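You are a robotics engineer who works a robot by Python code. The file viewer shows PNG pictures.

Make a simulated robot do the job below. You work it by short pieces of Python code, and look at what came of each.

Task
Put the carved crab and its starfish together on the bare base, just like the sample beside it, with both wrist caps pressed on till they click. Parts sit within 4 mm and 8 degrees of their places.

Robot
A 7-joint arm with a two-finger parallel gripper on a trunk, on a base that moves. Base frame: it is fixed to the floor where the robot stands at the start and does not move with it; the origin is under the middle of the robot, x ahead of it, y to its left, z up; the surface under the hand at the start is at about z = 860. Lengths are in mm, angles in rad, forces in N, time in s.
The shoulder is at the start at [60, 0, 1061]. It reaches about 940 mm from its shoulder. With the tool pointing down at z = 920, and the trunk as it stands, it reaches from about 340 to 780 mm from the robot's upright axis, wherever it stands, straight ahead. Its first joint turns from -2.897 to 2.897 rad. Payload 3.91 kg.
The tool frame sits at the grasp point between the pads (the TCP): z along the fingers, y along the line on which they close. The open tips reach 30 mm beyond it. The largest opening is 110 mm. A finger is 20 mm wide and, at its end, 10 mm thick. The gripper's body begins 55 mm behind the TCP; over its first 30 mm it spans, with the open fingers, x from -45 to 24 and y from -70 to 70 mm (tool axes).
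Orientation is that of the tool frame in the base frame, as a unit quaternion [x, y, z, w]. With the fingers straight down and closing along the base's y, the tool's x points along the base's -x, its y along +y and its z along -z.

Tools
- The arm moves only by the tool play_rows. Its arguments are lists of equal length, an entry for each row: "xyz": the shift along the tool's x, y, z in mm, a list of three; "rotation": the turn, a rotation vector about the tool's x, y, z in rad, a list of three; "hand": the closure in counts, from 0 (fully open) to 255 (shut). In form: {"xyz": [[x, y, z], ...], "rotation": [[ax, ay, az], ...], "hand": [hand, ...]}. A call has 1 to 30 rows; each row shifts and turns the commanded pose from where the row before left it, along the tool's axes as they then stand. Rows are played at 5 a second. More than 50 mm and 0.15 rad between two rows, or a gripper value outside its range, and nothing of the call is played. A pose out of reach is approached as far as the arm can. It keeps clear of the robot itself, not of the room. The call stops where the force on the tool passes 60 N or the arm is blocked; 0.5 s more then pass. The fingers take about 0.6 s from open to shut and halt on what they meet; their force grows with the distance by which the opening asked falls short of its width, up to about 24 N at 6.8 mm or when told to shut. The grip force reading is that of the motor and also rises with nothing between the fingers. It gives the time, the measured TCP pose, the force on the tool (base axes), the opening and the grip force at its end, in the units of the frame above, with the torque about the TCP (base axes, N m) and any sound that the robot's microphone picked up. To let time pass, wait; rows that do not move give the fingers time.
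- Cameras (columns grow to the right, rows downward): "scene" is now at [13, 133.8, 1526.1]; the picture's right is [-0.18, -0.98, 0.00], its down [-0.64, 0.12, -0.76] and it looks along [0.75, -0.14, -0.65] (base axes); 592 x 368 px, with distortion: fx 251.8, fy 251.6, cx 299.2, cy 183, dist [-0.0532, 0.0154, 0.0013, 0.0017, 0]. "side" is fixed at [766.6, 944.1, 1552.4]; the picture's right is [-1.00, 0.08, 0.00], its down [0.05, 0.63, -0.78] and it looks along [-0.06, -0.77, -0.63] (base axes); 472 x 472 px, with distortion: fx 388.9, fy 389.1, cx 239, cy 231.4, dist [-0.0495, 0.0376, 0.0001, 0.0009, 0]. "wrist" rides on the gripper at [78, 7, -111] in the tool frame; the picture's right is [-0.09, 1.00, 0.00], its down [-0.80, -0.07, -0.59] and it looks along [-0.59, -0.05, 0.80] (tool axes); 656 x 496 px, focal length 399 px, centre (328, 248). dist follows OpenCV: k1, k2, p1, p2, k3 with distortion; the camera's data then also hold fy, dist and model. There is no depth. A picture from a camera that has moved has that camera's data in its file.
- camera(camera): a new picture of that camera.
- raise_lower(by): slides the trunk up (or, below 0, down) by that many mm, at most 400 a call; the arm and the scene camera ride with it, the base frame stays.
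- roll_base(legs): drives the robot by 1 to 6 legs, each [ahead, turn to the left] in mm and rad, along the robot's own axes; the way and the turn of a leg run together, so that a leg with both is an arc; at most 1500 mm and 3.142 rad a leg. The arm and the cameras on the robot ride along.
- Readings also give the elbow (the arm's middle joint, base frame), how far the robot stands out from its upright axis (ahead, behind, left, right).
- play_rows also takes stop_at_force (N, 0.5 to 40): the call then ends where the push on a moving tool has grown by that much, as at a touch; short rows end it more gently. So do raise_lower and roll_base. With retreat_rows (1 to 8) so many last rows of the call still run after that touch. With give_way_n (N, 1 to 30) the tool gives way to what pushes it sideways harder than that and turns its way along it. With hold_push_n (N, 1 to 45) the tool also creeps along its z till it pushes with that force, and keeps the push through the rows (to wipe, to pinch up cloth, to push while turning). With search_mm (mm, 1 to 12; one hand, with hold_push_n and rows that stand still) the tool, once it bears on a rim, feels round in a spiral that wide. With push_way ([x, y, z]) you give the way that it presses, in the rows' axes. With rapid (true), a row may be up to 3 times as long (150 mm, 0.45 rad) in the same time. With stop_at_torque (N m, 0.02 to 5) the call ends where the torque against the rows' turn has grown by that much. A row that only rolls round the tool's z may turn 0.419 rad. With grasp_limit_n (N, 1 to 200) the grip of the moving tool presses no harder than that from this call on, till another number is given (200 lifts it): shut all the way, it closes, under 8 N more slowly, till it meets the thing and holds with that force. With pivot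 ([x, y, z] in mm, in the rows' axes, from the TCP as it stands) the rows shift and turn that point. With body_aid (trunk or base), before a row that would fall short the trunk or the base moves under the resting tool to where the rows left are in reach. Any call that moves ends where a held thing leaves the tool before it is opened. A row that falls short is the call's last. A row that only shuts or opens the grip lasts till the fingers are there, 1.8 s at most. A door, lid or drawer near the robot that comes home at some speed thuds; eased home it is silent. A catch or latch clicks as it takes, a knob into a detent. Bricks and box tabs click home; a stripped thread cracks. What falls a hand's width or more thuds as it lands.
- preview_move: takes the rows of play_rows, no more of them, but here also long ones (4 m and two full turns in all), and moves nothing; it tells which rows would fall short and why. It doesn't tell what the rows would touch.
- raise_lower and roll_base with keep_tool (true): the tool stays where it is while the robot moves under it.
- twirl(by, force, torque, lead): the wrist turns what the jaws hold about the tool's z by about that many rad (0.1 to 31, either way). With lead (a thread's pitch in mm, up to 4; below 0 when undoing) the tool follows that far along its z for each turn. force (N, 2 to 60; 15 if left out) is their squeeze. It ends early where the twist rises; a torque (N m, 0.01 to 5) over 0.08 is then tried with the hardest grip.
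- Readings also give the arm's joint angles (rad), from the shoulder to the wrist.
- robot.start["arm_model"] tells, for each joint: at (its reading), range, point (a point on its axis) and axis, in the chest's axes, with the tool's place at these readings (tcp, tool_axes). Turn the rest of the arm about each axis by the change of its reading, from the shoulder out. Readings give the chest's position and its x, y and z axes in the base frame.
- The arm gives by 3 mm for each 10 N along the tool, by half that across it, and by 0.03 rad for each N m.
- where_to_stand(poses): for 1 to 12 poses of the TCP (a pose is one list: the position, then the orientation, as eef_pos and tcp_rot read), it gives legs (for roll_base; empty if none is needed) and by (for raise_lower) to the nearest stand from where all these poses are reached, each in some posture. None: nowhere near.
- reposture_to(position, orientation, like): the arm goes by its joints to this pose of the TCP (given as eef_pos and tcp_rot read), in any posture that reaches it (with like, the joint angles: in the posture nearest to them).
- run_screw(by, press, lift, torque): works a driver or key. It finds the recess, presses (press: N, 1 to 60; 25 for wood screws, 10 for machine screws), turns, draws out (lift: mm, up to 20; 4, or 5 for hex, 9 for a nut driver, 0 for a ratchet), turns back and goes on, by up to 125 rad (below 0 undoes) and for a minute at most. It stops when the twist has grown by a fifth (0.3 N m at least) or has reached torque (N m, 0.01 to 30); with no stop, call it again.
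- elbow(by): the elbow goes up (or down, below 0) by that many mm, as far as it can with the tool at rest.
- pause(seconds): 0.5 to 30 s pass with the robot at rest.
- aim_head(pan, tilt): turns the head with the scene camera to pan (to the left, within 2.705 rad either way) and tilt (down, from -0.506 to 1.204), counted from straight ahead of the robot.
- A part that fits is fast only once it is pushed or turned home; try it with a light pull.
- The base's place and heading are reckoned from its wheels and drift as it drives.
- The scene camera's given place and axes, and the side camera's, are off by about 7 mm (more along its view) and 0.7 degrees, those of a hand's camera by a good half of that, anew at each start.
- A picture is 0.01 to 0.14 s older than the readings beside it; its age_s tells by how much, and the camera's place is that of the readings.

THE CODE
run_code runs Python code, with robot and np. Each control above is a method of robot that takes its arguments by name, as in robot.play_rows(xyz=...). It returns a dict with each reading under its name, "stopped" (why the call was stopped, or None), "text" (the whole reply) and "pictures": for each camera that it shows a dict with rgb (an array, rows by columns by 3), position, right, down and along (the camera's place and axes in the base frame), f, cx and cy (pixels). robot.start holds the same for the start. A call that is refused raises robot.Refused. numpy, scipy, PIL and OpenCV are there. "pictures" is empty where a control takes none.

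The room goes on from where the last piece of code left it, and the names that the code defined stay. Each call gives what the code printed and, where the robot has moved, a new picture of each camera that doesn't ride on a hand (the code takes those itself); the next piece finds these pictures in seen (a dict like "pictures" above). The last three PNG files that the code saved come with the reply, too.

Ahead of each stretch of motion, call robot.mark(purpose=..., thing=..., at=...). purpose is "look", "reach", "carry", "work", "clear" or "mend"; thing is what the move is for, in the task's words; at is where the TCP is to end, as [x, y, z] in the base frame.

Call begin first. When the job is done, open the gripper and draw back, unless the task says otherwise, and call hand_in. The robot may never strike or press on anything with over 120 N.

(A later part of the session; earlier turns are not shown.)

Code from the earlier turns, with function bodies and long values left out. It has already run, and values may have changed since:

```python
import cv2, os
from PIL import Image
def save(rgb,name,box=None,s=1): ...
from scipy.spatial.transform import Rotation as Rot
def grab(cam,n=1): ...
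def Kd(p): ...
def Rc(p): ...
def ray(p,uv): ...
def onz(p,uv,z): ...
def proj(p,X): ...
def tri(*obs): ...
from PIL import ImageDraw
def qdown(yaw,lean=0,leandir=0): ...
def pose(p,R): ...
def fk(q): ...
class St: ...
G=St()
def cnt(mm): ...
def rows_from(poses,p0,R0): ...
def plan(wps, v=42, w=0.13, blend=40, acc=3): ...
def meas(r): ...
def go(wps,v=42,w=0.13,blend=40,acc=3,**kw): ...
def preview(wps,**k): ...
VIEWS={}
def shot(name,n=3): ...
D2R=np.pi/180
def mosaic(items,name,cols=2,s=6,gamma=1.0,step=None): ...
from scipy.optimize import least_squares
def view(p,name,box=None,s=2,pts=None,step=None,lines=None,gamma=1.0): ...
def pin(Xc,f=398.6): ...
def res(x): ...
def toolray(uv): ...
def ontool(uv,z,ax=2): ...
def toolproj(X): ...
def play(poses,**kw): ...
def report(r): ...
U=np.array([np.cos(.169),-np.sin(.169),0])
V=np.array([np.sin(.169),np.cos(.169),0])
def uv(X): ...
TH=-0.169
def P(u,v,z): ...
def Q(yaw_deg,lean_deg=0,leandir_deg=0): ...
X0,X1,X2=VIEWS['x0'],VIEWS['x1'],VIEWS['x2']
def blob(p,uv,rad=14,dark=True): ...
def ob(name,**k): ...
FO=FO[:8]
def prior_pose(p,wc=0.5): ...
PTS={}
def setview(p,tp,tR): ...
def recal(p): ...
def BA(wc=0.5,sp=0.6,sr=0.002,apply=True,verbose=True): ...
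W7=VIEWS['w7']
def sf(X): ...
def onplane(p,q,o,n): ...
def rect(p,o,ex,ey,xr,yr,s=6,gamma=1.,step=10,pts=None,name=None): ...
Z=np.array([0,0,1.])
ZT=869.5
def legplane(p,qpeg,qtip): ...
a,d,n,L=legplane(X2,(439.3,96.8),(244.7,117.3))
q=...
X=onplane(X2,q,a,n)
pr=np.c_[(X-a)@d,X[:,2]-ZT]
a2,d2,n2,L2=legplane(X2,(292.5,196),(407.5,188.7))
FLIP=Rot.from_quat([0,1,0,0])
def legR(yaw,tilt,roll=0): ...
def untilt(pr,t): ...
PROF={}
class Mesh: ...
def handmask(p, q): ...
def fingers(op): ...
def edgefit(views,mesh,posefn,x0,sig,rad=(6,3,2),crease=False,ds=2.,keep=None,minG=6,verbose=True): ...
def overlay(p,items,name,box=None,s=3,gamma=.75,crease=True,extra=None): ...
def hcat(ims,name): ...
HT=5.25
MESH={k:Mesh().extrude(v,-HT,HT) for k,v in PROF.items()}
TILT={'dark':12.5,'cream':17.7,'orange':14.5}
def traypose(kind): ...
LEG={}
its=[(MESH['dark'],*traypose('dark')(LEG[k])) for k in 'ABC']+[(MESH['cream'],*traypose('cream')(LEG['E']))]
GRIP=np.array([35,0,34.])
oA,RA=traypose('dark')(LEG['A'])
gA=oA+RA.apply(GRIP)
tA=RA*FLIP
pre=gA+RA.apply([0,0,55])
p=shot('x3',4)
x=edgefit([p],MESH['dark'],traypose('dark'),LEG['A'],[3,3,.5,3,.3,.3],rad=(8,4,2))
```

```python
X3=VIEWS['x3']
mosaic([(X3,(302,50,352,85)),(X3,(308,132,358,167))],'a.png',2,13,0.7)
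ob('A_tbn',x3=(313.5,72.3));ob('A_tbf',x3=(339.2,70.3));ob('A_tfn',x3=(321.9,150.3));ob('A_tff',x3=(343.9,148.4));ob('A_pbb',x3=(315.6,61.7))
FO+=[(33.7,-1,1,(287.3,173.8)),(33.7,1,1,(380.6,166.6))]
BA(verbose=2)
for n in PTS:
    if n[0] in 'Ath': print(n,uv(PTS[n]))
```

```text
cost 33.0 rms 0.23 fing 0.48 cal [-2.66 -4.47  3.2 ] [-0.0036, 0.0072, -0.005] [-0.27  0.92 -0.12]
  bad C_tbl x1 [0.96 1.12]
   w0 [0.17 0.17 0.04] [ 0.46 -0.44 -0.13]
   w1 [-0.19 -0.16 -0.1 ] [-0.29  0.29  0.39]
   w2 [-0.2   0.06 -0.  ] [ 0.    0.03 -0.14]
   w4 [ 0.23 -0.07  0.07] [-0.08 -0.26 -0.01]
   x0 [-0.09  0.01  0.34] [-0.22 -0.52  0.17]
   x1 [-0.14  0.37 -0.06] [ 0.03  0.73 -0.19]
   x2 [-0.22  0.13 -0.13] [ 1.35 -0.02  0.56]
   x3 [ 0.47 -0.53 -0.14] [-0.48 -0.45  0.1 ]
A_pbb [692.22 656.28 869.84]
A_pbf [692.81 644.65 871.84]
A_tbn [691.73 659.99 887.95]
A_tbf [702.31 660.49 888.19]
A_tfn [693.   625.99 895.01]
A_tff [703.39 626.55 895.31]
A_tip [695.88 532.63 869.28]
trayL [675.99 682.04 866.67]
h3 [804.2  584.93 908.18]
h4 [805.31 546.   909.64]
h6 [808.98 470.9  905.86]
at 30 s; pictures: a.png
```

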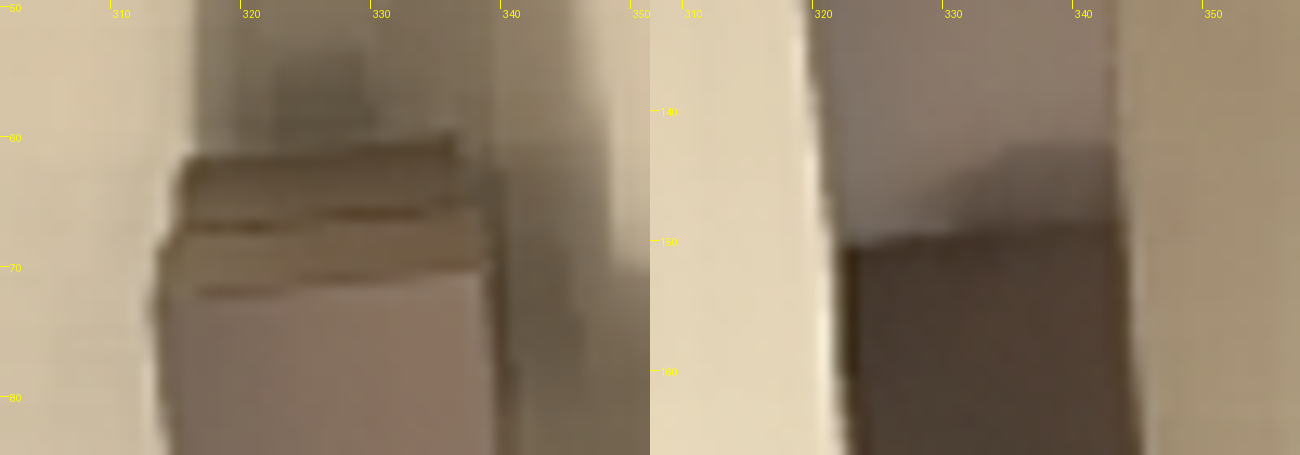

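```python
HT=5.4
def legmesh(pr):
    body=np.r_[[[-0.2,9.55]],pr[3:]]; peg=[(0.2,0),(11.6,0),(11.6,9.6),(0.2,9.6)]
    return Mesh().extrude(body,-HT,HT).extrude(peg,-4.8,4.8)
MESH={k:legmesh(v) for k,v in PROF.items()}
LEG['A']=edgefit([X1,X2,X3],MESH['dark'],traypose('dark'),LEG['A'],[3,3,.5,3,.1,.1],crease=True)
x=edgefit([X3],MESH['dark'],traypose('dark'),LEG['A'],[3,3,.02,3,.01,.01],crease=True)
def rel(p,o,R):
    # pose of a thing in the tool frame of that picture
    return p['tRa'].inv().apply(o-p['tpa']), p['tRa'].inv()*R
def cmdpose(p,o,R):
    # the same pose, in the frame of the commanded tool pose (arm has not moved since the picture)
    a,B=rel(p,o,R); return G.p+G.R.apply(a), G.R*B
o,R=cmdpose(X3,*traypose('dark')(x)); gA=o+R.apply(GRIP); tA=R*FLIP
print(uv(gA),G.R.inv().apply(gA-G.p),(G.R.inv()*tA).as_rotvec())
go([(gA,tA,cnt(24))],v=22,acc=2)
p=shot('x4',3)
play([(G.p,G.R,255)])
p=shot('x5',3)
mosaic([(VIEWS['x4'],(250,40,420,320)),(p,(250,40,420,320))],'a.png',2,3.6,0.7)
```

```text
fit [697.09 656.8  870.49 -87.98  -0.42  -0.05] n 699 med|e| 0.28
fit [696.96 656.36 870.49 -87.86  -0.42  -0.05] n 161 med|e| 0.17
[698.27 630.16 911.62] [ 0.73 -0.62 53.76] [-0.01  0.01 -0.01]
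t 31.9 pos [795.6 502.8 911.7] err [ 1.29 -0.93  0.08] rot err [0.001, -0.002, -0.003] F [-0.4, 0.5, -0.4] T [-0.04, 0.03, 0.01] open 23.8 gf 0.1 q [-0.75, 0.82, -0.55, 1.54, 0.24, 0.94, 1.73]
t 32.5 pos [795.7 503.1 911.6] err [ 1.39 -0.63 -0.02] rot err [0.001, -0.002, -0.003] F [-0.8, 0.0, 1.4] T [-0.02, -0.01, 0.03] open 10.1 gf 23.8 q [-0.75, 0.82, -0.55, 1.54, 0.24, 0.94, 1.73]
   > mean force: [0.08, 0.59, 0.22]
at 33 s; pictures: scene, side, a.png
```

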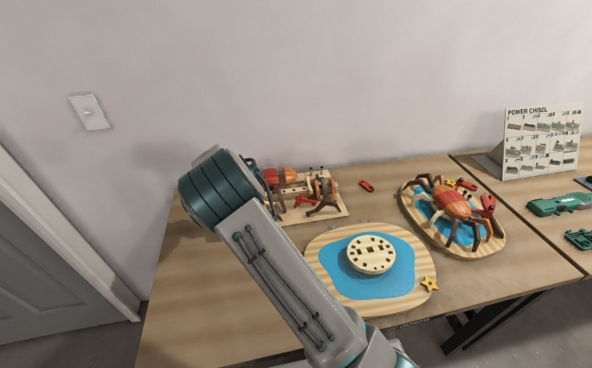

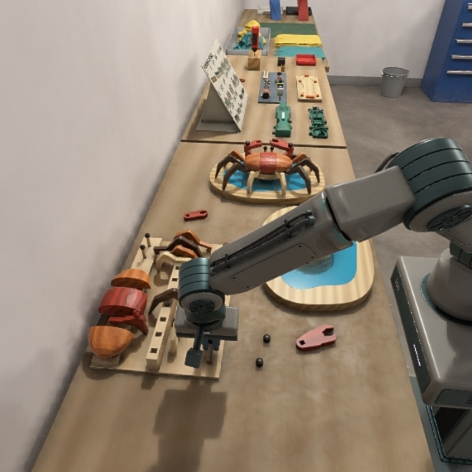

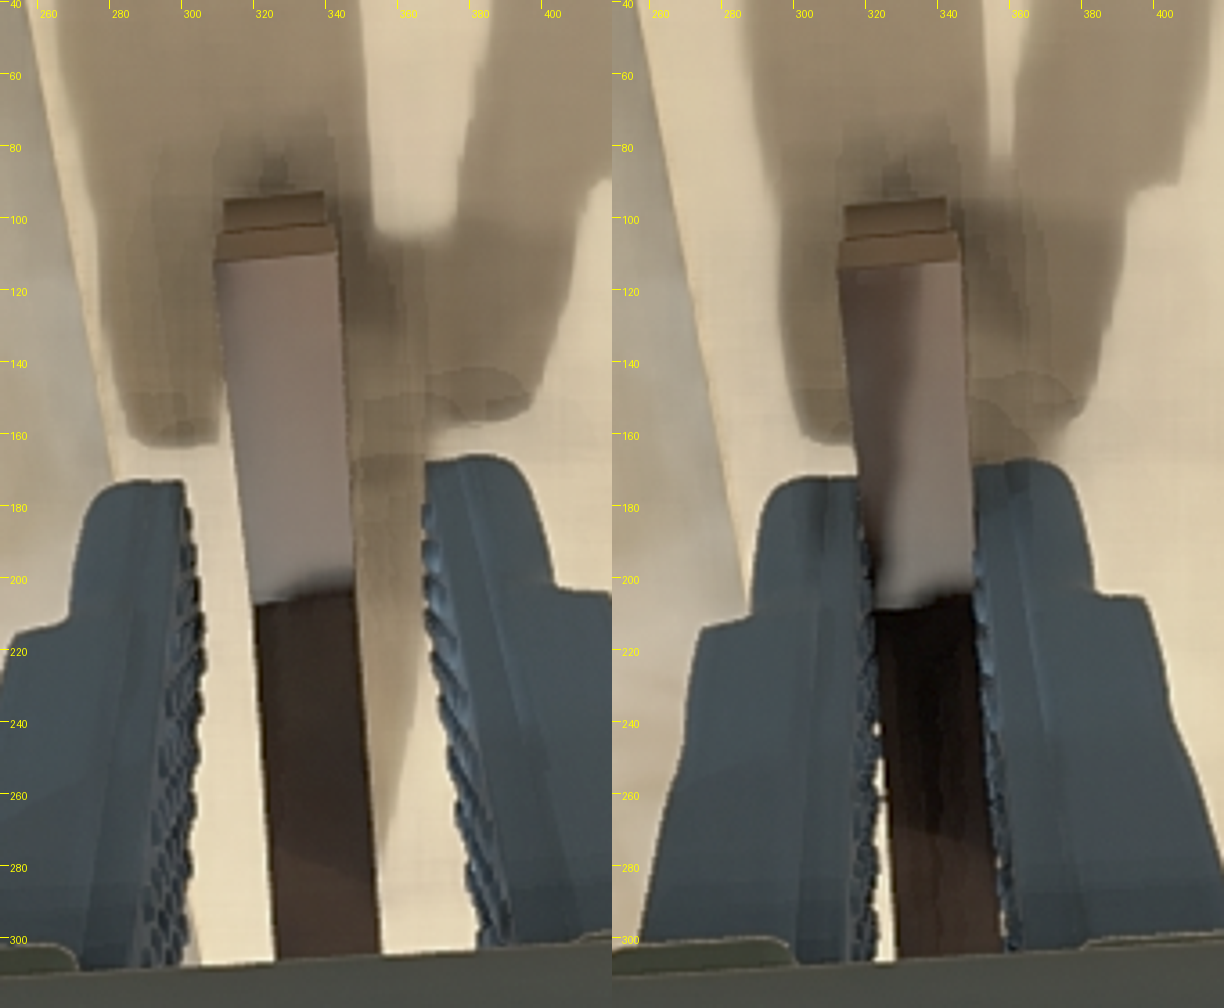

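```python
W8=VIEWS['w8']
ZD=922.
c7=onz(W7,(481.5,261),ZD); print(uv(c7)); 
r8=onz(W8,(66.5,200.3),ZD); print(uv(r8),uv(onz(X0,(22.5,120),ZD)))
i1=rect(W7,c7,-V,U,(-75,75),(-75,65),4.3,1.0)
i2=rect(W8,r8-V*55.3,-V,U,(-75,75),(-75,65),4.3,1.0)
hcat([i1,i2],'a.png')
```

```text
[487.08 293.07 922.  ]
[496.09 358.58 922.  ] [496.72 358.88 922.  ]
at 33 s; pictures: a.png
```

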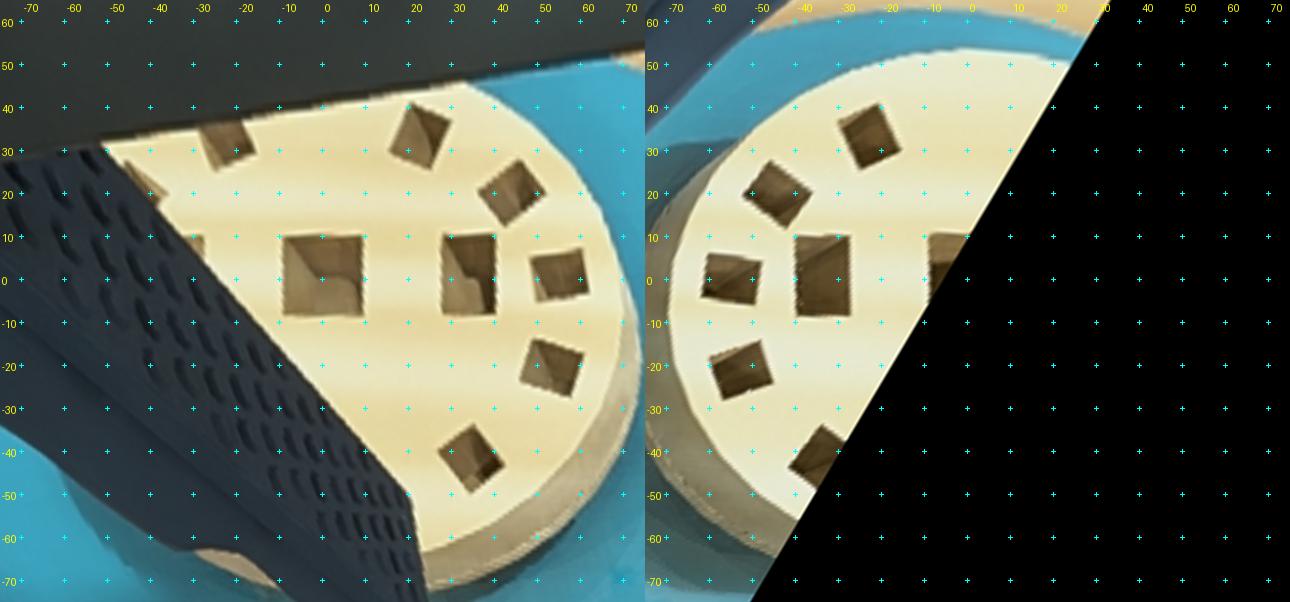

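```python
DISC={'L1':(-21.5,54.3,108,12.5,10.4),'L2':(0,55.6,80,12.5,10.4),'L3':(19,44.8,52,12.5,10.4),'L4':(32.3,23.3,24,12.5,10.4),'arm':(-42.5,35.3,141,12.5,10.4),'sh':(0,34.8,0,18.5,12.5)}
def sockets():
    S={'shC':(0,0,0,18.5,18.5)}
    for k,(a,b,t,l,w) in DISC.items(): S[k+'+']=(a,b,t,l,w); S[k+'-']=(a,-b,-t,l,w)
    return S
EYE=(-58.5,10.8,4.3)
def discmesh(keys=None,eyes=True):
    m=Mesh()
    for k,(a,b,t,l,w) in sockets().items():
        if keys and k not in keys: continue
        R=Rot.from_euler('z',t*D2R); c=[np.array([a,b,0])+R.apply([sx*l/2,sy*w/2,0]) for sx,sy in ((1,1),(-1,1),(-1,-1),(1,-1))]
        m.edges+=[(c[i-1],c[i],None,None) for i in range(4)]
    if eyes and not keys:
        for sg in (1,-1):
            c=[np.array([EYE[0]+EYE[2]*np.cos(t),sg*EYE[1]+EYE[2]*np.sin(t),0]) for t in np.arange(12)*np.pi/6]
            m.edges+=[(c[i-1],c[i],None,None) for i in range(12)]
    return m
discpose=lambda x:(P(x[0],x[1],x[2]),Rot.from_euler('z',TH+x[3]*D2R))
d7=edgefit([W7],discmesh(),discpose,[488,293.3,922,0],[3,3,3,3],rad=(4,3,2),ds=1.5)
d8=edgefit([W8],discmesh(),discpose,[496.5,303,922,0],[3,3,3,3],rad=(4,3,2),ds=1.5)
for p,dd,keys in ((W7,d7,['L1-','L2-','L3-','L4-','arm-','sh-','shC']),(W8,d8,['L1+','L2+','L3+','L4+','sh+'])):
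    o,R=discpose(dd)
    for k in keys:
        a,b,t,l,w=sockets()[k]; m=Mesh(); c=[np.array([sx*l/2,sy*w/2,0]) for sx,sy in ((1,1),(-1,1),(-1,-1),(1,-1))]; m.edges=[(c[i-1],c[i],None,None) for i in range(4)]
        print(k,end=' '); edgefit([p],m,lambda x:(o+R.apply([x[0],x[1],0]),R*Rot.from_euler('z',x[2]*D2R)),[a,b,t],[3,3,8],rad=(3,2,2),ds=1.)
```

```text
fit [489.04 294.25 920.82  -0.12] n 199 med|e| 0.26
fit [497.3  302.88 922.54   1.02] n 150 med|e| 0.21
L1- fit [ -21.44  -53.98 -107.85] n 36 med|e| 0.16
L2- fit [ -0.03 -55.78 -80.43] n 36 med|e| 0.06
L3- fit [ 19.39 -44.65 -51.68] n 36 med|e| 0.06
L4- fit [ 32.4  -23.11 -22.74] n 31 med|e| 0.1
arm- fit [ -42.74  -35.28 -141.67] n 36 med|e| 0.14
sh- fit [  0.09 -34.57   0.39] n 52 med|e| 0.13
shC fit [-0.1  -0.5   0.21] n 64 med|e| 0.12
L1+ fit [-21.49  54.02 107.01] n 36 med|e| 0.1
L2+ fit [-0.28 55.82 79.28] n 36 med|e| 0.13
L3+ fit [19.15 44.69 51.86] n 36 med|e| 0.1
L4+ fit [32.24 23.32 23.47] n 36 med|e| 0.06
sh+ fit [ 0.07 34.66 -0.05] n 52 med|e| 0.1
at 33 s; pictures: none, as the robot has not moved
```

```python
DISC.update({'L1':(-21.45,54.0,107.5,12.5,10.4),'L2':(-0.1,55.8,79.8,12.5,10.4),'L3':(19.25,44.7,51.8,12.5,10.4),'L4':(32.3,23.2,23.2,12.5,10.4),'arm':(-42.7,35.3,141.7,12.5,10.4),'sh':(0,34.6,0,18.5,12.5)})
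G.disc=np.array([497.3,302.9,922,1.0])
def seat(key,dpose=None):
    o,R=dpose or discpose(G.disc); a,b,t,l,w=sockets()[key]; Rl=R*Rot.from_euler('z',t*D2R)
    return o+R.apply([a,b,0])+Rl.apply([-5.9,0,-9.55]),Rl
def toolfor(o,R,held):
    # tool pose that puts the held thing (pose in the tool frame) at o,R
    Rt=R*held[1].inv(); return o-Rt.apply(held[0]),Rt
def fitheld(p,mesh,held,sig=(3,3,.3,.3,1.5,1.5),**k):
    fn=lambda x:(p['tpa']+p['tRa'].apply(held[0]+x[:3]),p['tRa']*Rot.from_rotvec(x[3:]*D2R)*held[1])
    x=edgefit([p],mesh,fn,np.zeros(6),sig,crease=True,**k)
    return held[0]+x[:3],Rot.from_rotvec(x[3:]*D2R)*held[1]
NOM=lambda g:(np.array([g[0],0,g[2]],float),FLIP)
X5=VIEWS['x5']
held=fitheld(X5,MESH['dark'],NOM(GRIP),sig=(3,3,.05,.1,.1,1.5)); print(held[0],(held[1]*FLIP.inv()).as_rotvec()/D2R)
o,R=seat('L2-'); tp,tR=toolfor(o+[0,0,9.55+45],R,held)
robot.mark(purpose='carry',thing='crab leg (dark)',at=toolfor(o,R,held)[0].tolist())
wp=[(G.p+[0,0,100],G.R,255),(tp+[0,0,15],tR,255),(tp,tR,255)]
preview(wp)
go(wp,blend=60)
p=shot('x6',4); view(p,'a.png',(0,0,656,330),2)
```

```text
fit [ 0.81  0.13  0.    0.02  0.02 -0.2 ] n 75 med|e| 0.28
[35.81  0.13 34.  ] [ 0.02  0.02 -0.2 ]
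16 every row is in reach
t 36.2 pos [ 533.7  129.4 1001.1] err [ 0.53 -0.5   0.09] rot err [-0.001, 0.002, -0.006] F [-1.0, 0.5, -0.1] T [-0.04, 0.03, 0.0] open 10.1 gf 23.9 q [0.01, 0.32, -0.69, 2.08, 0.27, 0.84, 0.52]
at 36 s; pictures: scene, side, a.png
```

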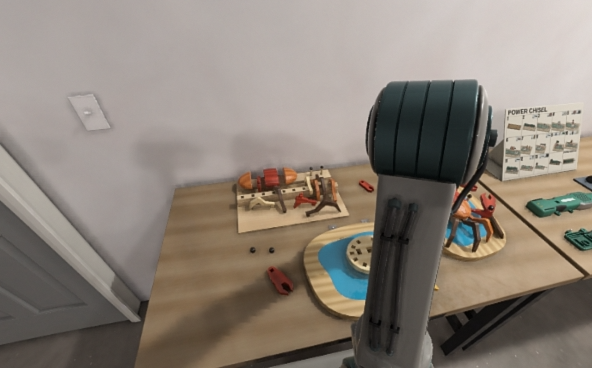

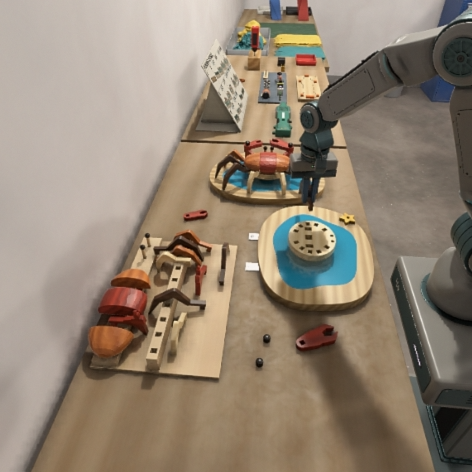

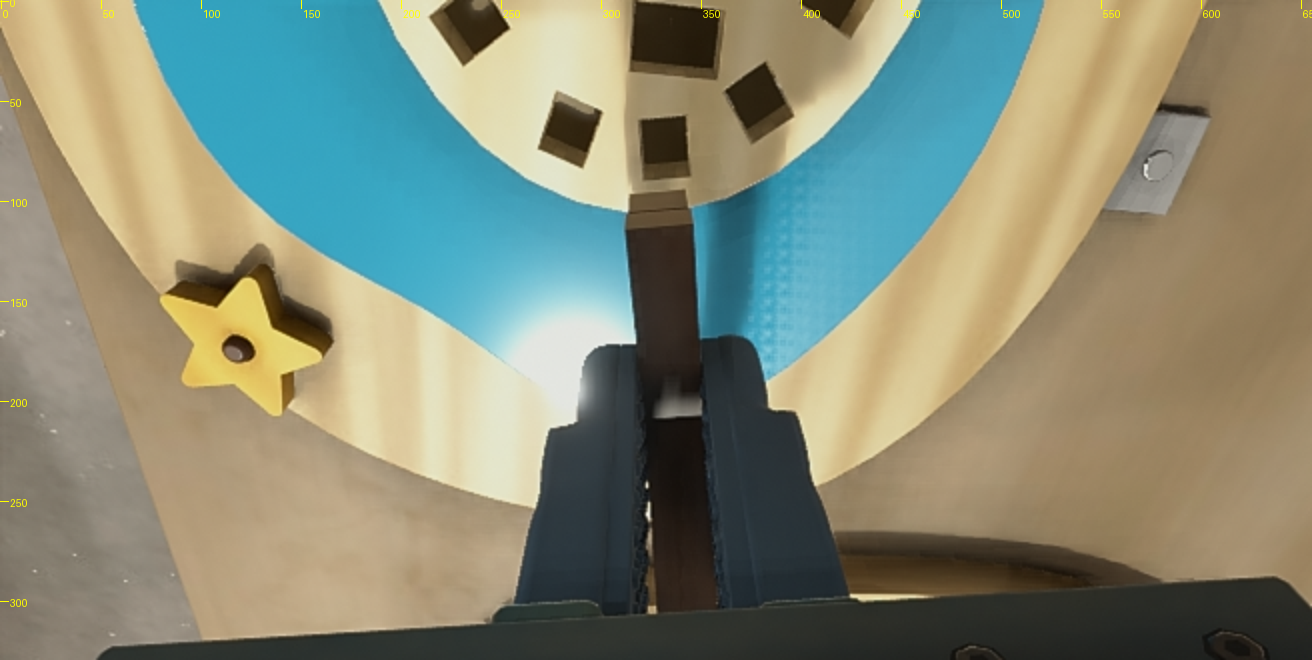

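```python
def fitdisc(p,x0=None,sig=(4,4,.3,2),rad=(10,5,2),keys=None,occ=(),**k):
    x0=G.disc if x0 is None else x0
    o,R=discpose(x0)
    def keep(Xs):
        kk=np.ones(len(Xs),bool); Wd=R.apply(Xs)+o
        for m,oo,RR in occ:
            for dd in ((1,0,0),(-1,0,0),(0,1,0),(0,-1,0)):
                kk&=~m.hit(RR.inv().apply(p['position']-oo),RR.inv().apply(Wd+np.array(dd)*1.5-oo))
        return kk
    return edgefit([p],discmesh(keys),discpose,x0,sig,rad=rad,ds=1.2,keep=keep,**k)
def heldw(p,held): return p['tpa']+p['tRa'].apply(held[0]),p['tRa']*held[1]
X6=VIEWS['x6']
d=fitdisc(X6,sig=(4,4,3,2))
held=fitheld(X6,MESH['dark'],held,sig=(3,3,.05,.1,.1,1.5)); print(held[0],(held[1]*FLIP.inv()).as_rotvec()/D2R)
overlay(X6,[(discmesh(),*discpose(d)),(MESH['dark'],*heldw(X6,held))],'a.png',(200,0,460,220),4.5)
```

```text
fit [498.73 304.05 921.14   0.59] n 149 med|e| 0.38
fit [ 0.    0.02 -0.    0.02  0.01  0.06] n 74 med|e| 0.19
[35.81  0.15 34.  ] [ 0.04  0.02 -0.13]
at 36 s; pictures: a.png
```

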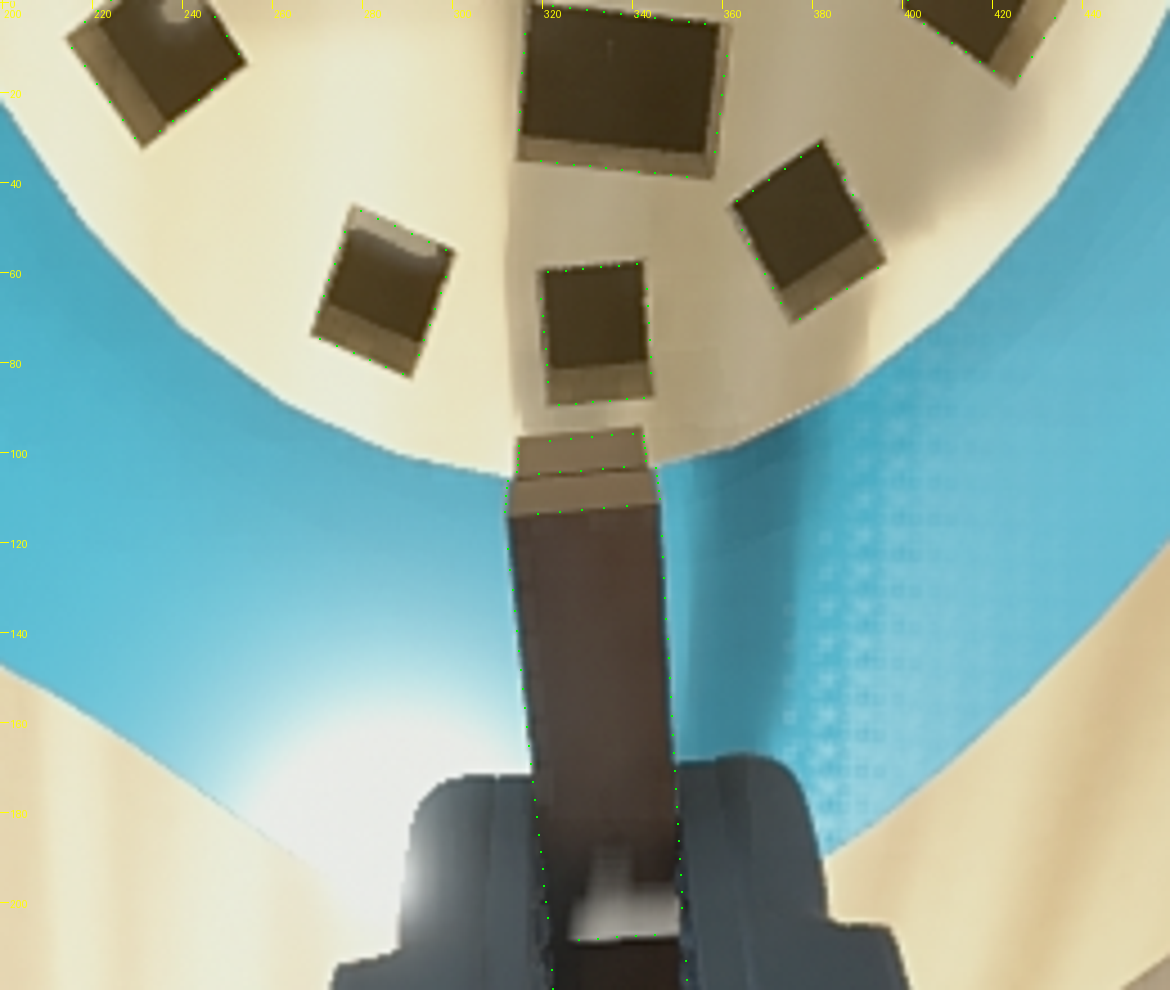

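```python
G.disc=d.copy()
o,R=seat('L2-',cmdpose(X6,*discpose(d))); tp,tR=toolfor(o+[0,0,9.55+3],R,held)
print(G.R.inv().apply(tp-G.p),(G.R.inv()*tR).as_rotvec()/D2R)
go([(tp,tR,255)],v=20,acc=2)
p=shot('x7',4)
d=fitdisc(p,sig=(4,4,3,2),rad=(6,3,2),occ=[(MESH['dark'],*heldw(p,held))])
o,R=seat('L2-',cmdpose(p,*discpose(d))); tp,tR=toolfor(o,R,held)
print('left to go',G.R.inv().apply(tp-G.p),(G.R.inv()*tR).as_rotvec()/D2R)
overlay(p,[(discmesh(),*discpose(d)),(MESH['dark'],*heldw(p,held))],'a.png',(220,0,440,150),5.5)
```

```text
[ 2.09  1.38 43.67] [-0.07  0.09  0.08]
t 37.4 pos [534.  132.8 959. ] err [-0.52  0.79  1.65] rot err [-0.001, 0.004, -0.005] F [-0.2, -0.2, 3.0] T [0.07, -0.02, 0.0] open 10.1 gf 23.7 q [0.03, 0.4, -0.67, 2.13, 0.36, 0.74, 0.45]
fit [498.93 303.72 921.81   0.57] n 151 med|e| 0.49
left to go [-1.67  1.45 12.65] [-0.16 -0.02  0.01]
at 37 s; pictures: scene, side, a.png
```

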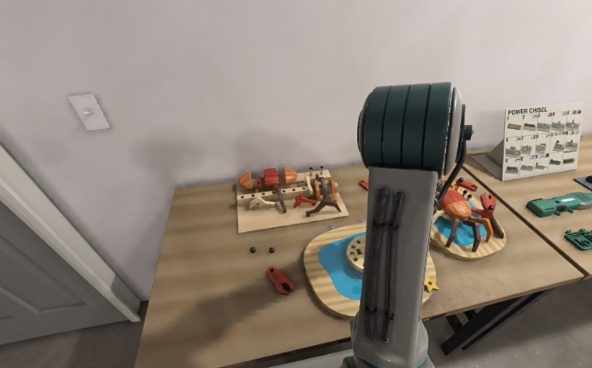

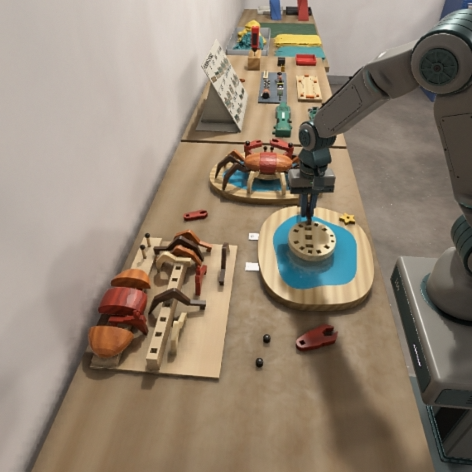

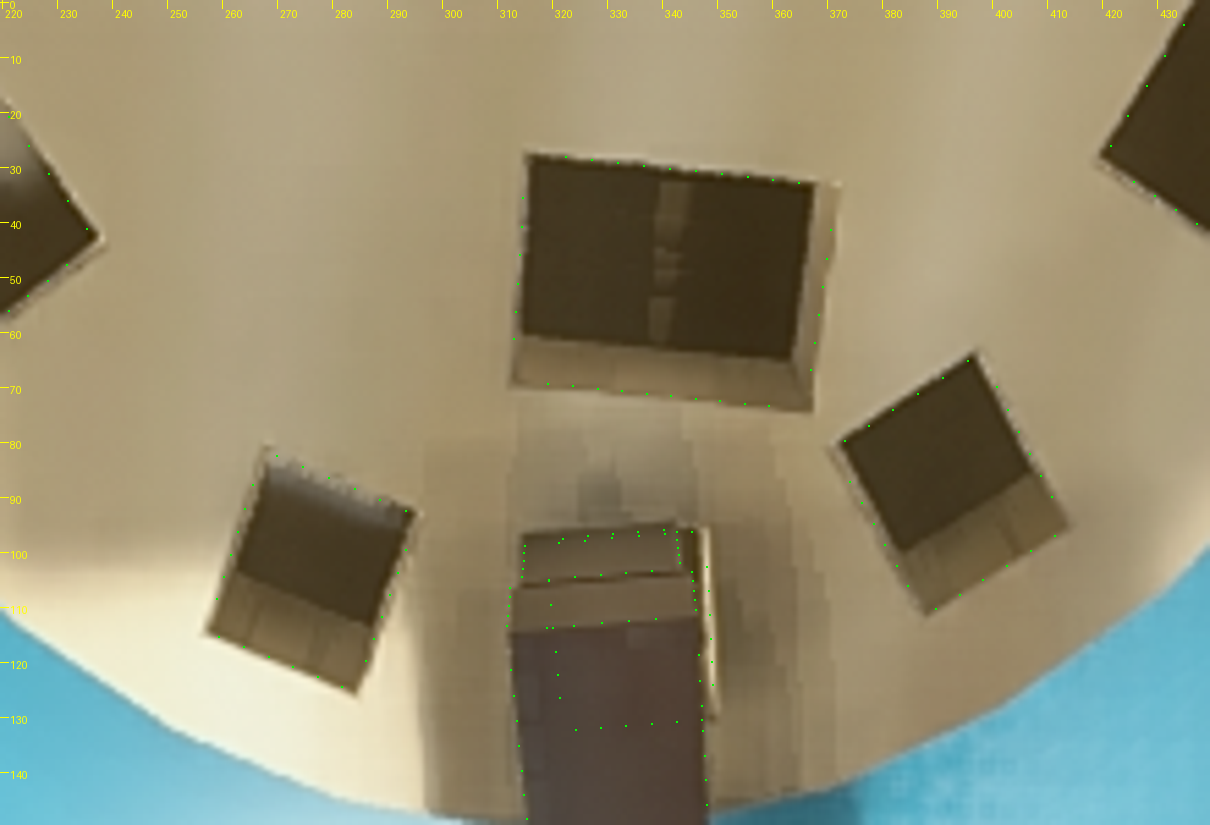

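```python
p1=G.p+G.R.apply([-1.2,1.45,-2])
play([(p1,G.R,255)])
p=shot('x8',3)
d=fitdisc(p,sig=(4,4,3,2),rad=(6,3,2),occ=[(MESH['dark'],*heldw(p,held))])
o,R=seat('L2-',cmdpose(p,*discpose(d))); tp,tR=toolfor(o,R,held)
print('left to go',G.R.inv().apply(tp-G.p),(G.R.inv()*tR).as_rotvec()/D2R)
overlay(p,[(discmesh(),*discpose(d)),(MESH['dark'],*heldw(p,held))],'a.png',(280,50,390,150),9)
```

```text
t 37.9 pos [534.6 132.2 960.5] err [-1.39  1.36  1.15] rot err [-0.003, 0.003, -0.005] F [-0.1, -0.4, -0.4] T [0.03, -0.01, 0.03] open 10.1 gf 24.7 q [0.03, 0.4, -0.67, 2.12, 0.36, 0.74, 0.45]
fit [498.71 305.1  921.91   0.7 ] n 146 med|e| 0.53
left to go [ 0.02 -0.04 14.56] [-0.1   0.1  -0.03]
at 38 s; pictures: scene, side, a.png
```

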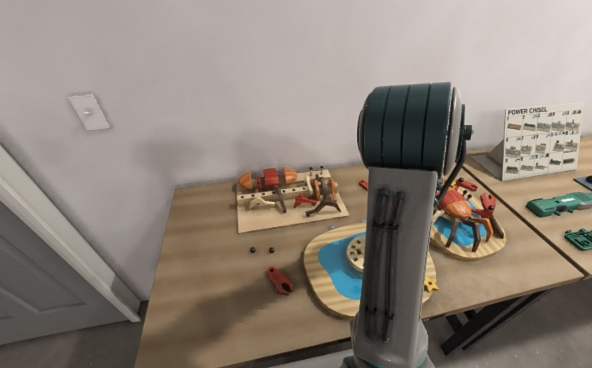

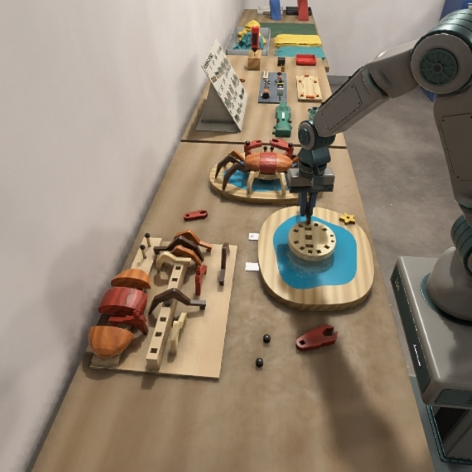

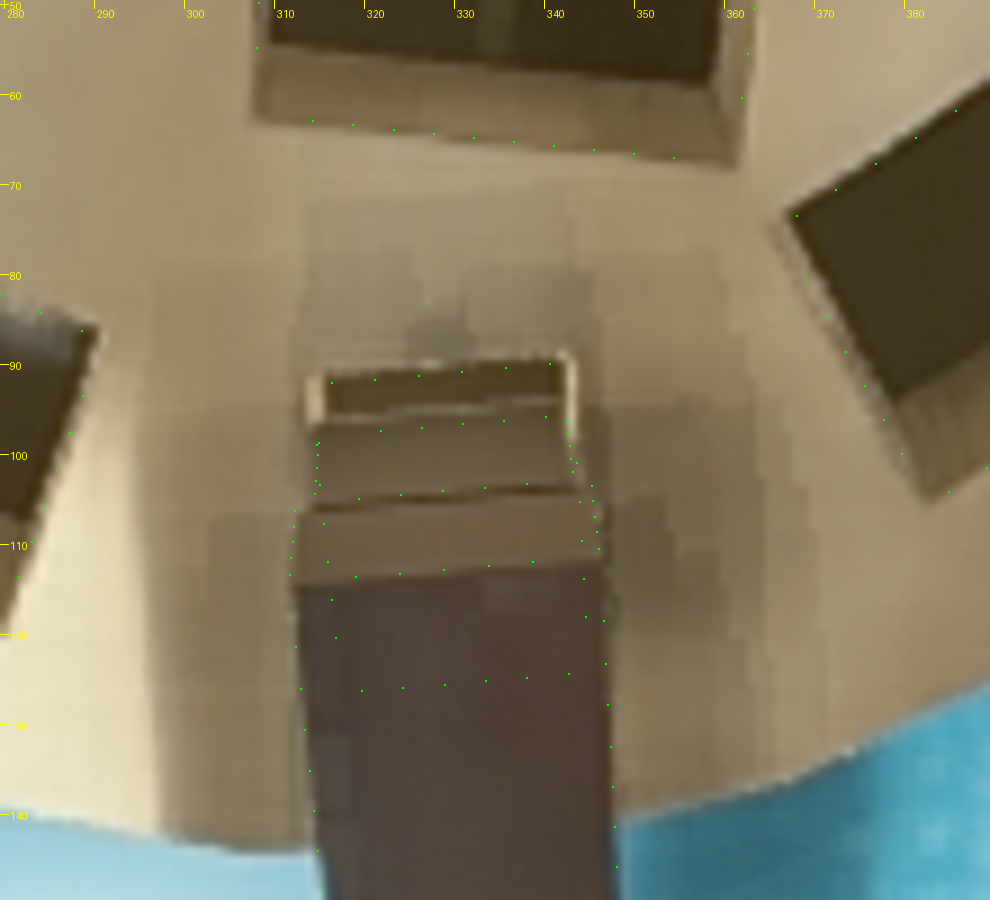

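```python
p0=G.p+G.R.apply([0.35,0,0]); 
r=play([(p0+G.R.apply([0,0,z]),G.R,255) for z in (1.5,3,4.5,6,8,10,12,14,16)],stop_at_force=3)
p=shot('x9',3)
d=fitdisc(p,sig=(4,4,3,2),rad=(6,3,2),occ=[(MESH['dark'],*heldw(p,held))])
h2=fitheld(p,MESH['dark'],held,sig=(3,3,.05,.1,.1,1.5))
o,R=seat('L2-',cmdpose(p,*discpose(d))); tp,tR=toolfor(o,R,held)
print('left to go',G.R.inv().apply(tp-G.p),(G.R.inv()*tR).as_rotvec()/D2R)
overlay(p,[(discmesh(),*discpose(d)),(MESH['dark'],*heldw(p,held))],'a.png',(220,30,440,200),5)
```

```text
t 40.0 pos [535.3 130.6 951. ] err [-0.69 -0.6  -0.  ] rot err [-0.003, 0.003, -0.005] F [-0.7, 1.0, -0.9] T [0.02, 0.04, 0.05] open 10.1 gf 23.8 q [0.05, 0.42, -0.65, 2.12, 0.38, 0.72, 0.43]
   > stopped in row 8: the force on the tool changed by as much as was asked; the commanded pose now lies on the row's line, as far along as the tool got
fit [498.56 304.24 922.     0.66] n 148 med|e| 0.67
fit [-0.27  0.04  0.    0.02 -0.01  0.13] n 74 med|e| 0.32
left to go [ 0.16 -0.37  4.59] [-0.15  0.11  0.02]
at 40 s; pictures: scene, side, a.png
```

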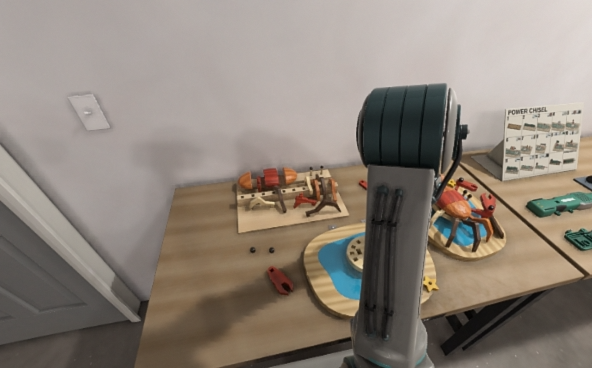

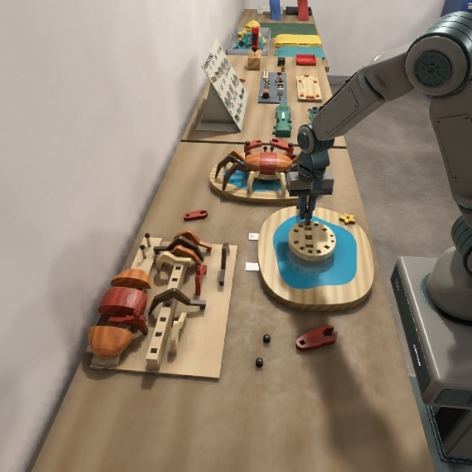

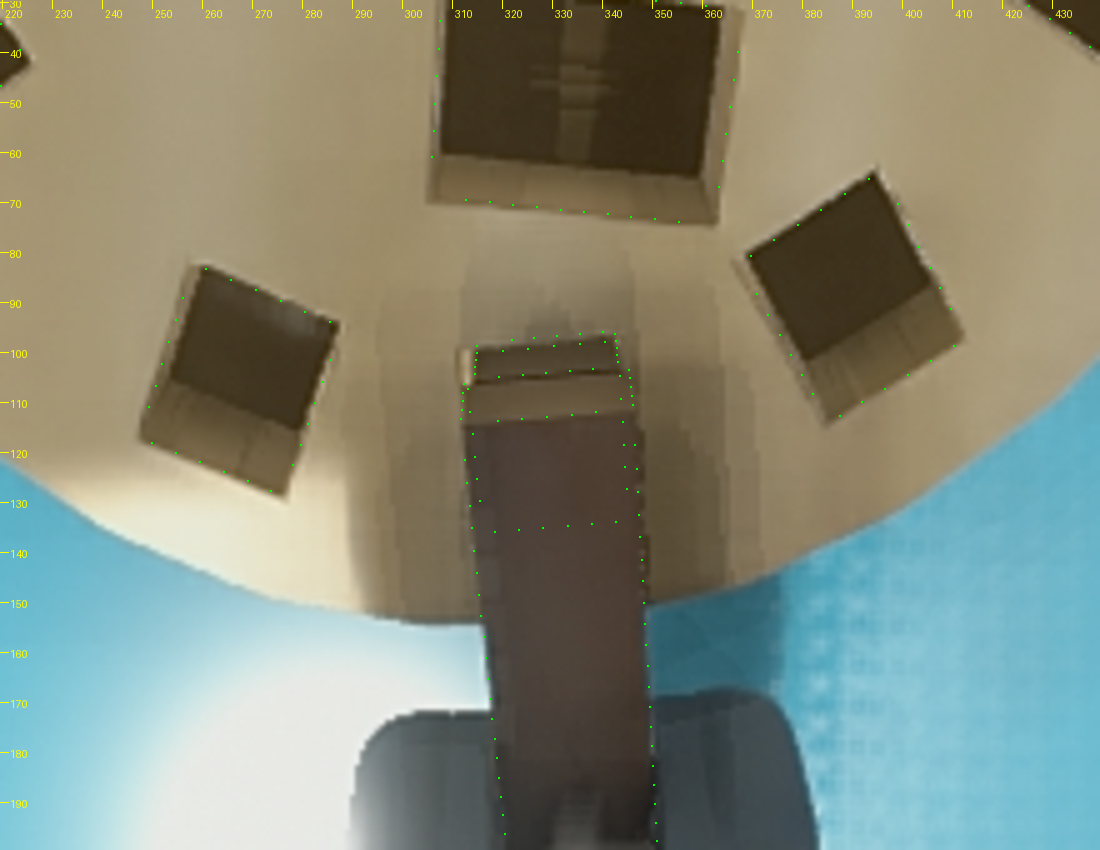

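```python
p0=G.p+G.R.apply([0,-0.3,0]); 
r=play([(p0+G.R.apply([0,0,z]),G.R,255) for z in (1,2,3,3,3)])
p=shot('x10',3)
d=fitdisc(p,sig=(4,4,3,2),rad=(6,3,2),occ=[(MESH['dark'],*heldw(p,held))])
h2=fitheld(p,MESH['dark'],held,sig=(3,3,.05,.1,.1,1.5))
o,R=seat('L2-',cmdpose(p,*discpose(d))); tp,tR=toolfor(o,R,held)
print('left to go',G.R.inv().apply(tp-G.p),(G.R.inv()*tR).as_rotvec()/D2R)
mosaic([(VIEWS['x9'],(295,80,365,130)),(p,(295,80,365,130))],'a.png',2,9,0.6)
D=grab('side',4); view(D,'b.png',(270,160,350,260),9,gamma=.7)
```

```text
t 41.0 pos [534.8 132.3 947.1] err [-0.9  1.1 -0.9] rot err [-0.001, 0.004, -0.002] F [-2.7, 1.8, 1.5] T [0.11, 0.05, 0.07] open 10.1 gf 24.7 q [0.05, 0.42, -0.65, 2.12, 0.39, 0.71, 0.43]
   > mean force: [-1.64, 1.73, 0.56]
fit [498.04 305.38 921.05   0.68] n 150 med|e| 0.61
fit [-0.21  0.01  0.    0.02 -0.01  0.09] n 70 med|e| 0.28
left to go [ 0.19 -0.49  1.82] [-0.19 -0.02  0.1 ]
at 41 s; pictures: scene, side, a.png, b.png
```

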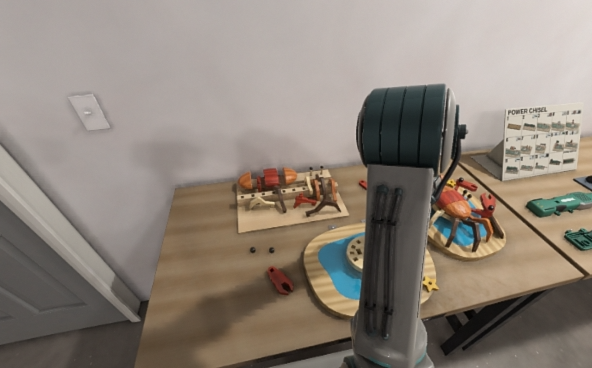

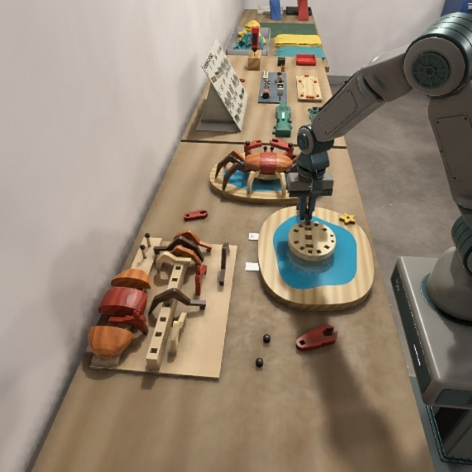

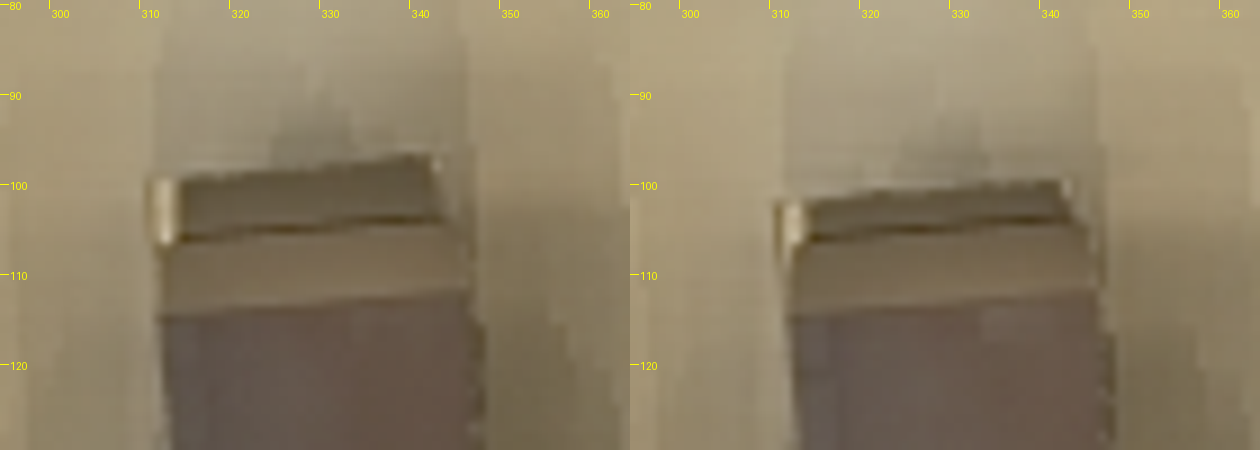

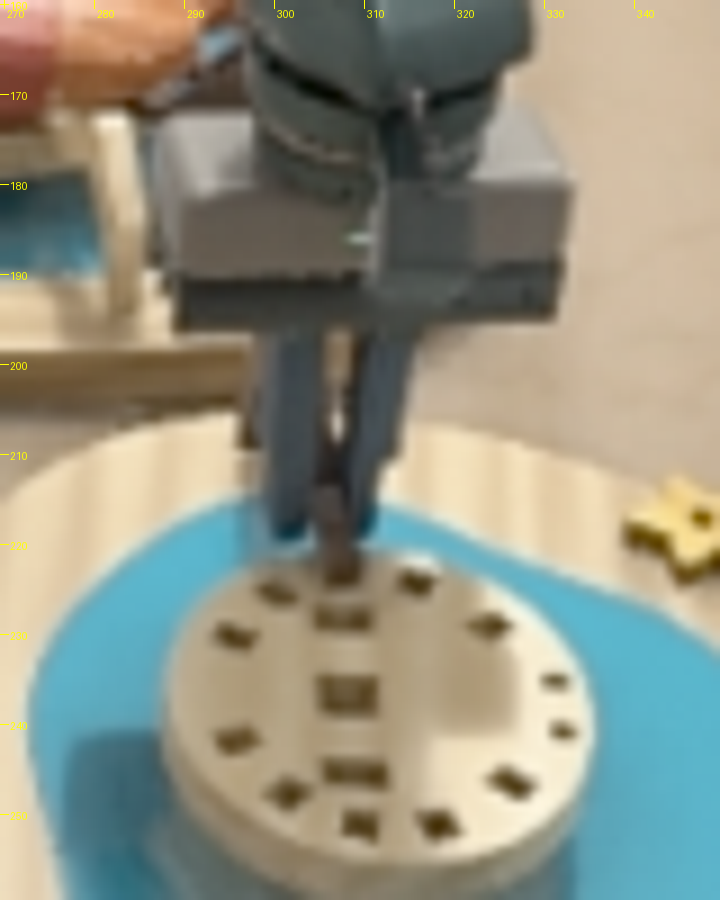

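```python
p0=G.p+G.R.apply([0.3,-0.35,0]); 
r=play([(p0+G.R.apply([0,0,z]),G.R,255) for z in (1.3,2.6,2.6,2.6)])
p=shot('x11',3)
d=fitdisc(p,sig=(4,4,3,2),rad=(6,3,2),occ=[(MESH['dark'],*heldw(p,held))])
o,R=seat('L2-',cmdpose(p,*discpose(d))); tp,tR=toolfor(o,R,held)
print('left to go',G.R.inv().apply(tp-G.p),(G.R.inv()*tR).as_rotvec()/D2R)
mosaic([(VIEWS['x10'],(295,80,365,130)),(p,(295,80,365,130))],'a.png',2,9,0.6)
```

```text
t 42.1 pos [535.5 131.7 946.2] err [0.15 0.21 0.8 ] rot err [-0.004, 0.002, -0.003] F [-0.2, 0.5, 1.8] T [-0.17, -0.02, -0.01] open 10.1 gf 24.4 q [0.05, 0.42, -0.65, 2.13, 0.39, 0.7, 0.42]
   > mean force: [-0.75, 1.16, 2.33]
fit [498.44 304.14 922.07   0.68] n 150 med|e| 0.58
left to go [ 0.04 -0.31  0.37] [-0.01  0.16  0.02]
at 42 s; pictures: scene, side, a.png
```

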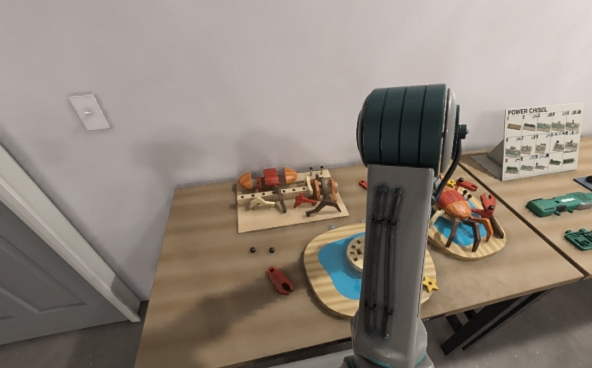

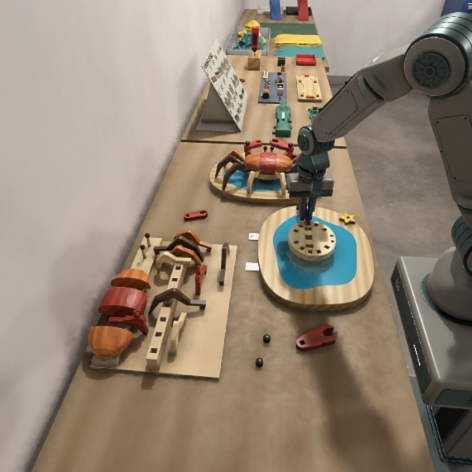

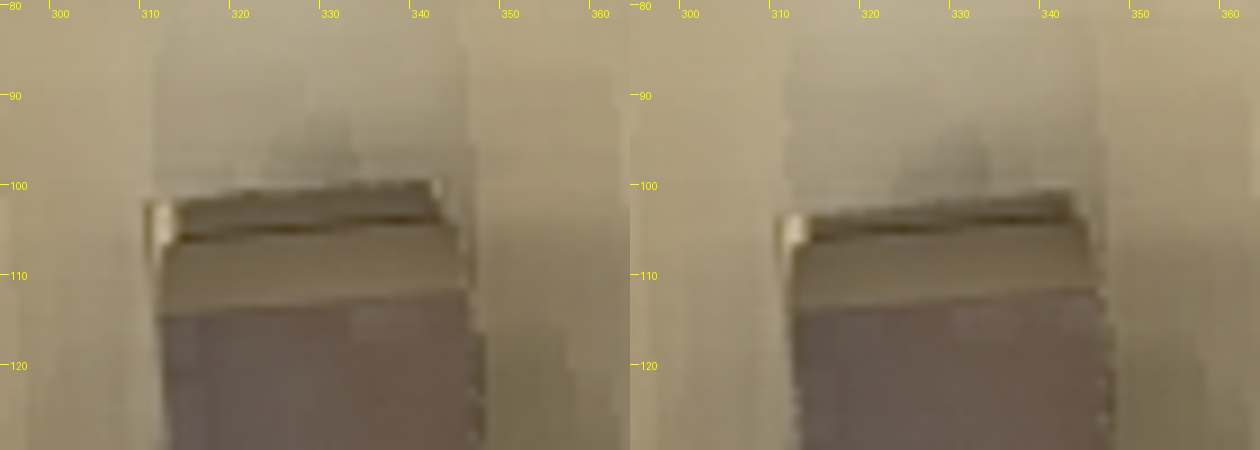

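```python
G.disc=np.array([498.5,304.4,921.8,0.66])
G.n=12
def snap(n=4):
    G.n+=1; return shot('x%d'%G.n,n)
def release(op=20): play([(G.p,G.R,cnt(op))])
def pregrasp(kind,x,grip=GRIP,up=55,lean=0):
    o,R=traypose(kind)(x); g=o+R.apply(grip); t=R*FLIP*Rot.from_euler('y',lean*D2R)
    return g,t,g-t.apply([0,0,up])
robot.mark(purpose='clear',thing='crab leg (dark)',at=(G.p+[0,0,70]).tolist())
release()
LEG['B']=edgefit([X1,X2,X0],MESH['dark'],traypose('dark'),LEG['B'],[3,3,1,3,.1,.1],crease=True)
g,t,pre=pregrasp('dark',LEG['B'])
robot.mark(purpose='reach',thing='crab leg (dark)',at=g.tolist())
go([(G.p+[0,0,75],G.R,cnt(20)),(pre-t.apply([0,0,50]),t,cnt(28)),(pre,t,cnt(28))],blend=45)
p=snap()
x=edgefit([p],MESH['dark'],traypose('dark'),LEG['B'],[3,3,.02,3,.01,.01],rad=(10,4,2),crease=True)
overlay(p,[(MESH['dark'],*traypose('dark')(x))],'a.png',(0,0,656,330),2)
```

```text
t 42.6 pos [534.  131.9 945.9] err [-1.35  0.41  0.5 ] rot err [-0.004, -0.001, -0.003] F [-0.4, -0.2, -0.1] T [0.0, 0.0, 0.02] open 20.3 gf 0.0 q [0.05, 0.42, -0.65, 2.13, 0.39, 0.7, 0.42]
   > mean force: [0.01, 0.39, 0.83]
fit [703.82 444.71 870.3  -89.25  -0.3   -0.28] n 423 med|e| 0.23
t 45.9 pos [766.4 304.1 965.2] err [-0.26 -0.61  0.51] rot err [-0.002, 0.003, -0.0] F [0.6, 0.1, 0.2] T [0.0, -0.02, 0.03] open 28.5 gf 0.1 q [-0.49, 0.68, -0.65, 1.66, 0.22, 0.92, 1.38]
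fit [703.64 444.87 870.3  -89.18  -0.3   -0.28] n 166 med|e| 0.18
at 46 s; pictures: scene, side, a.png
```

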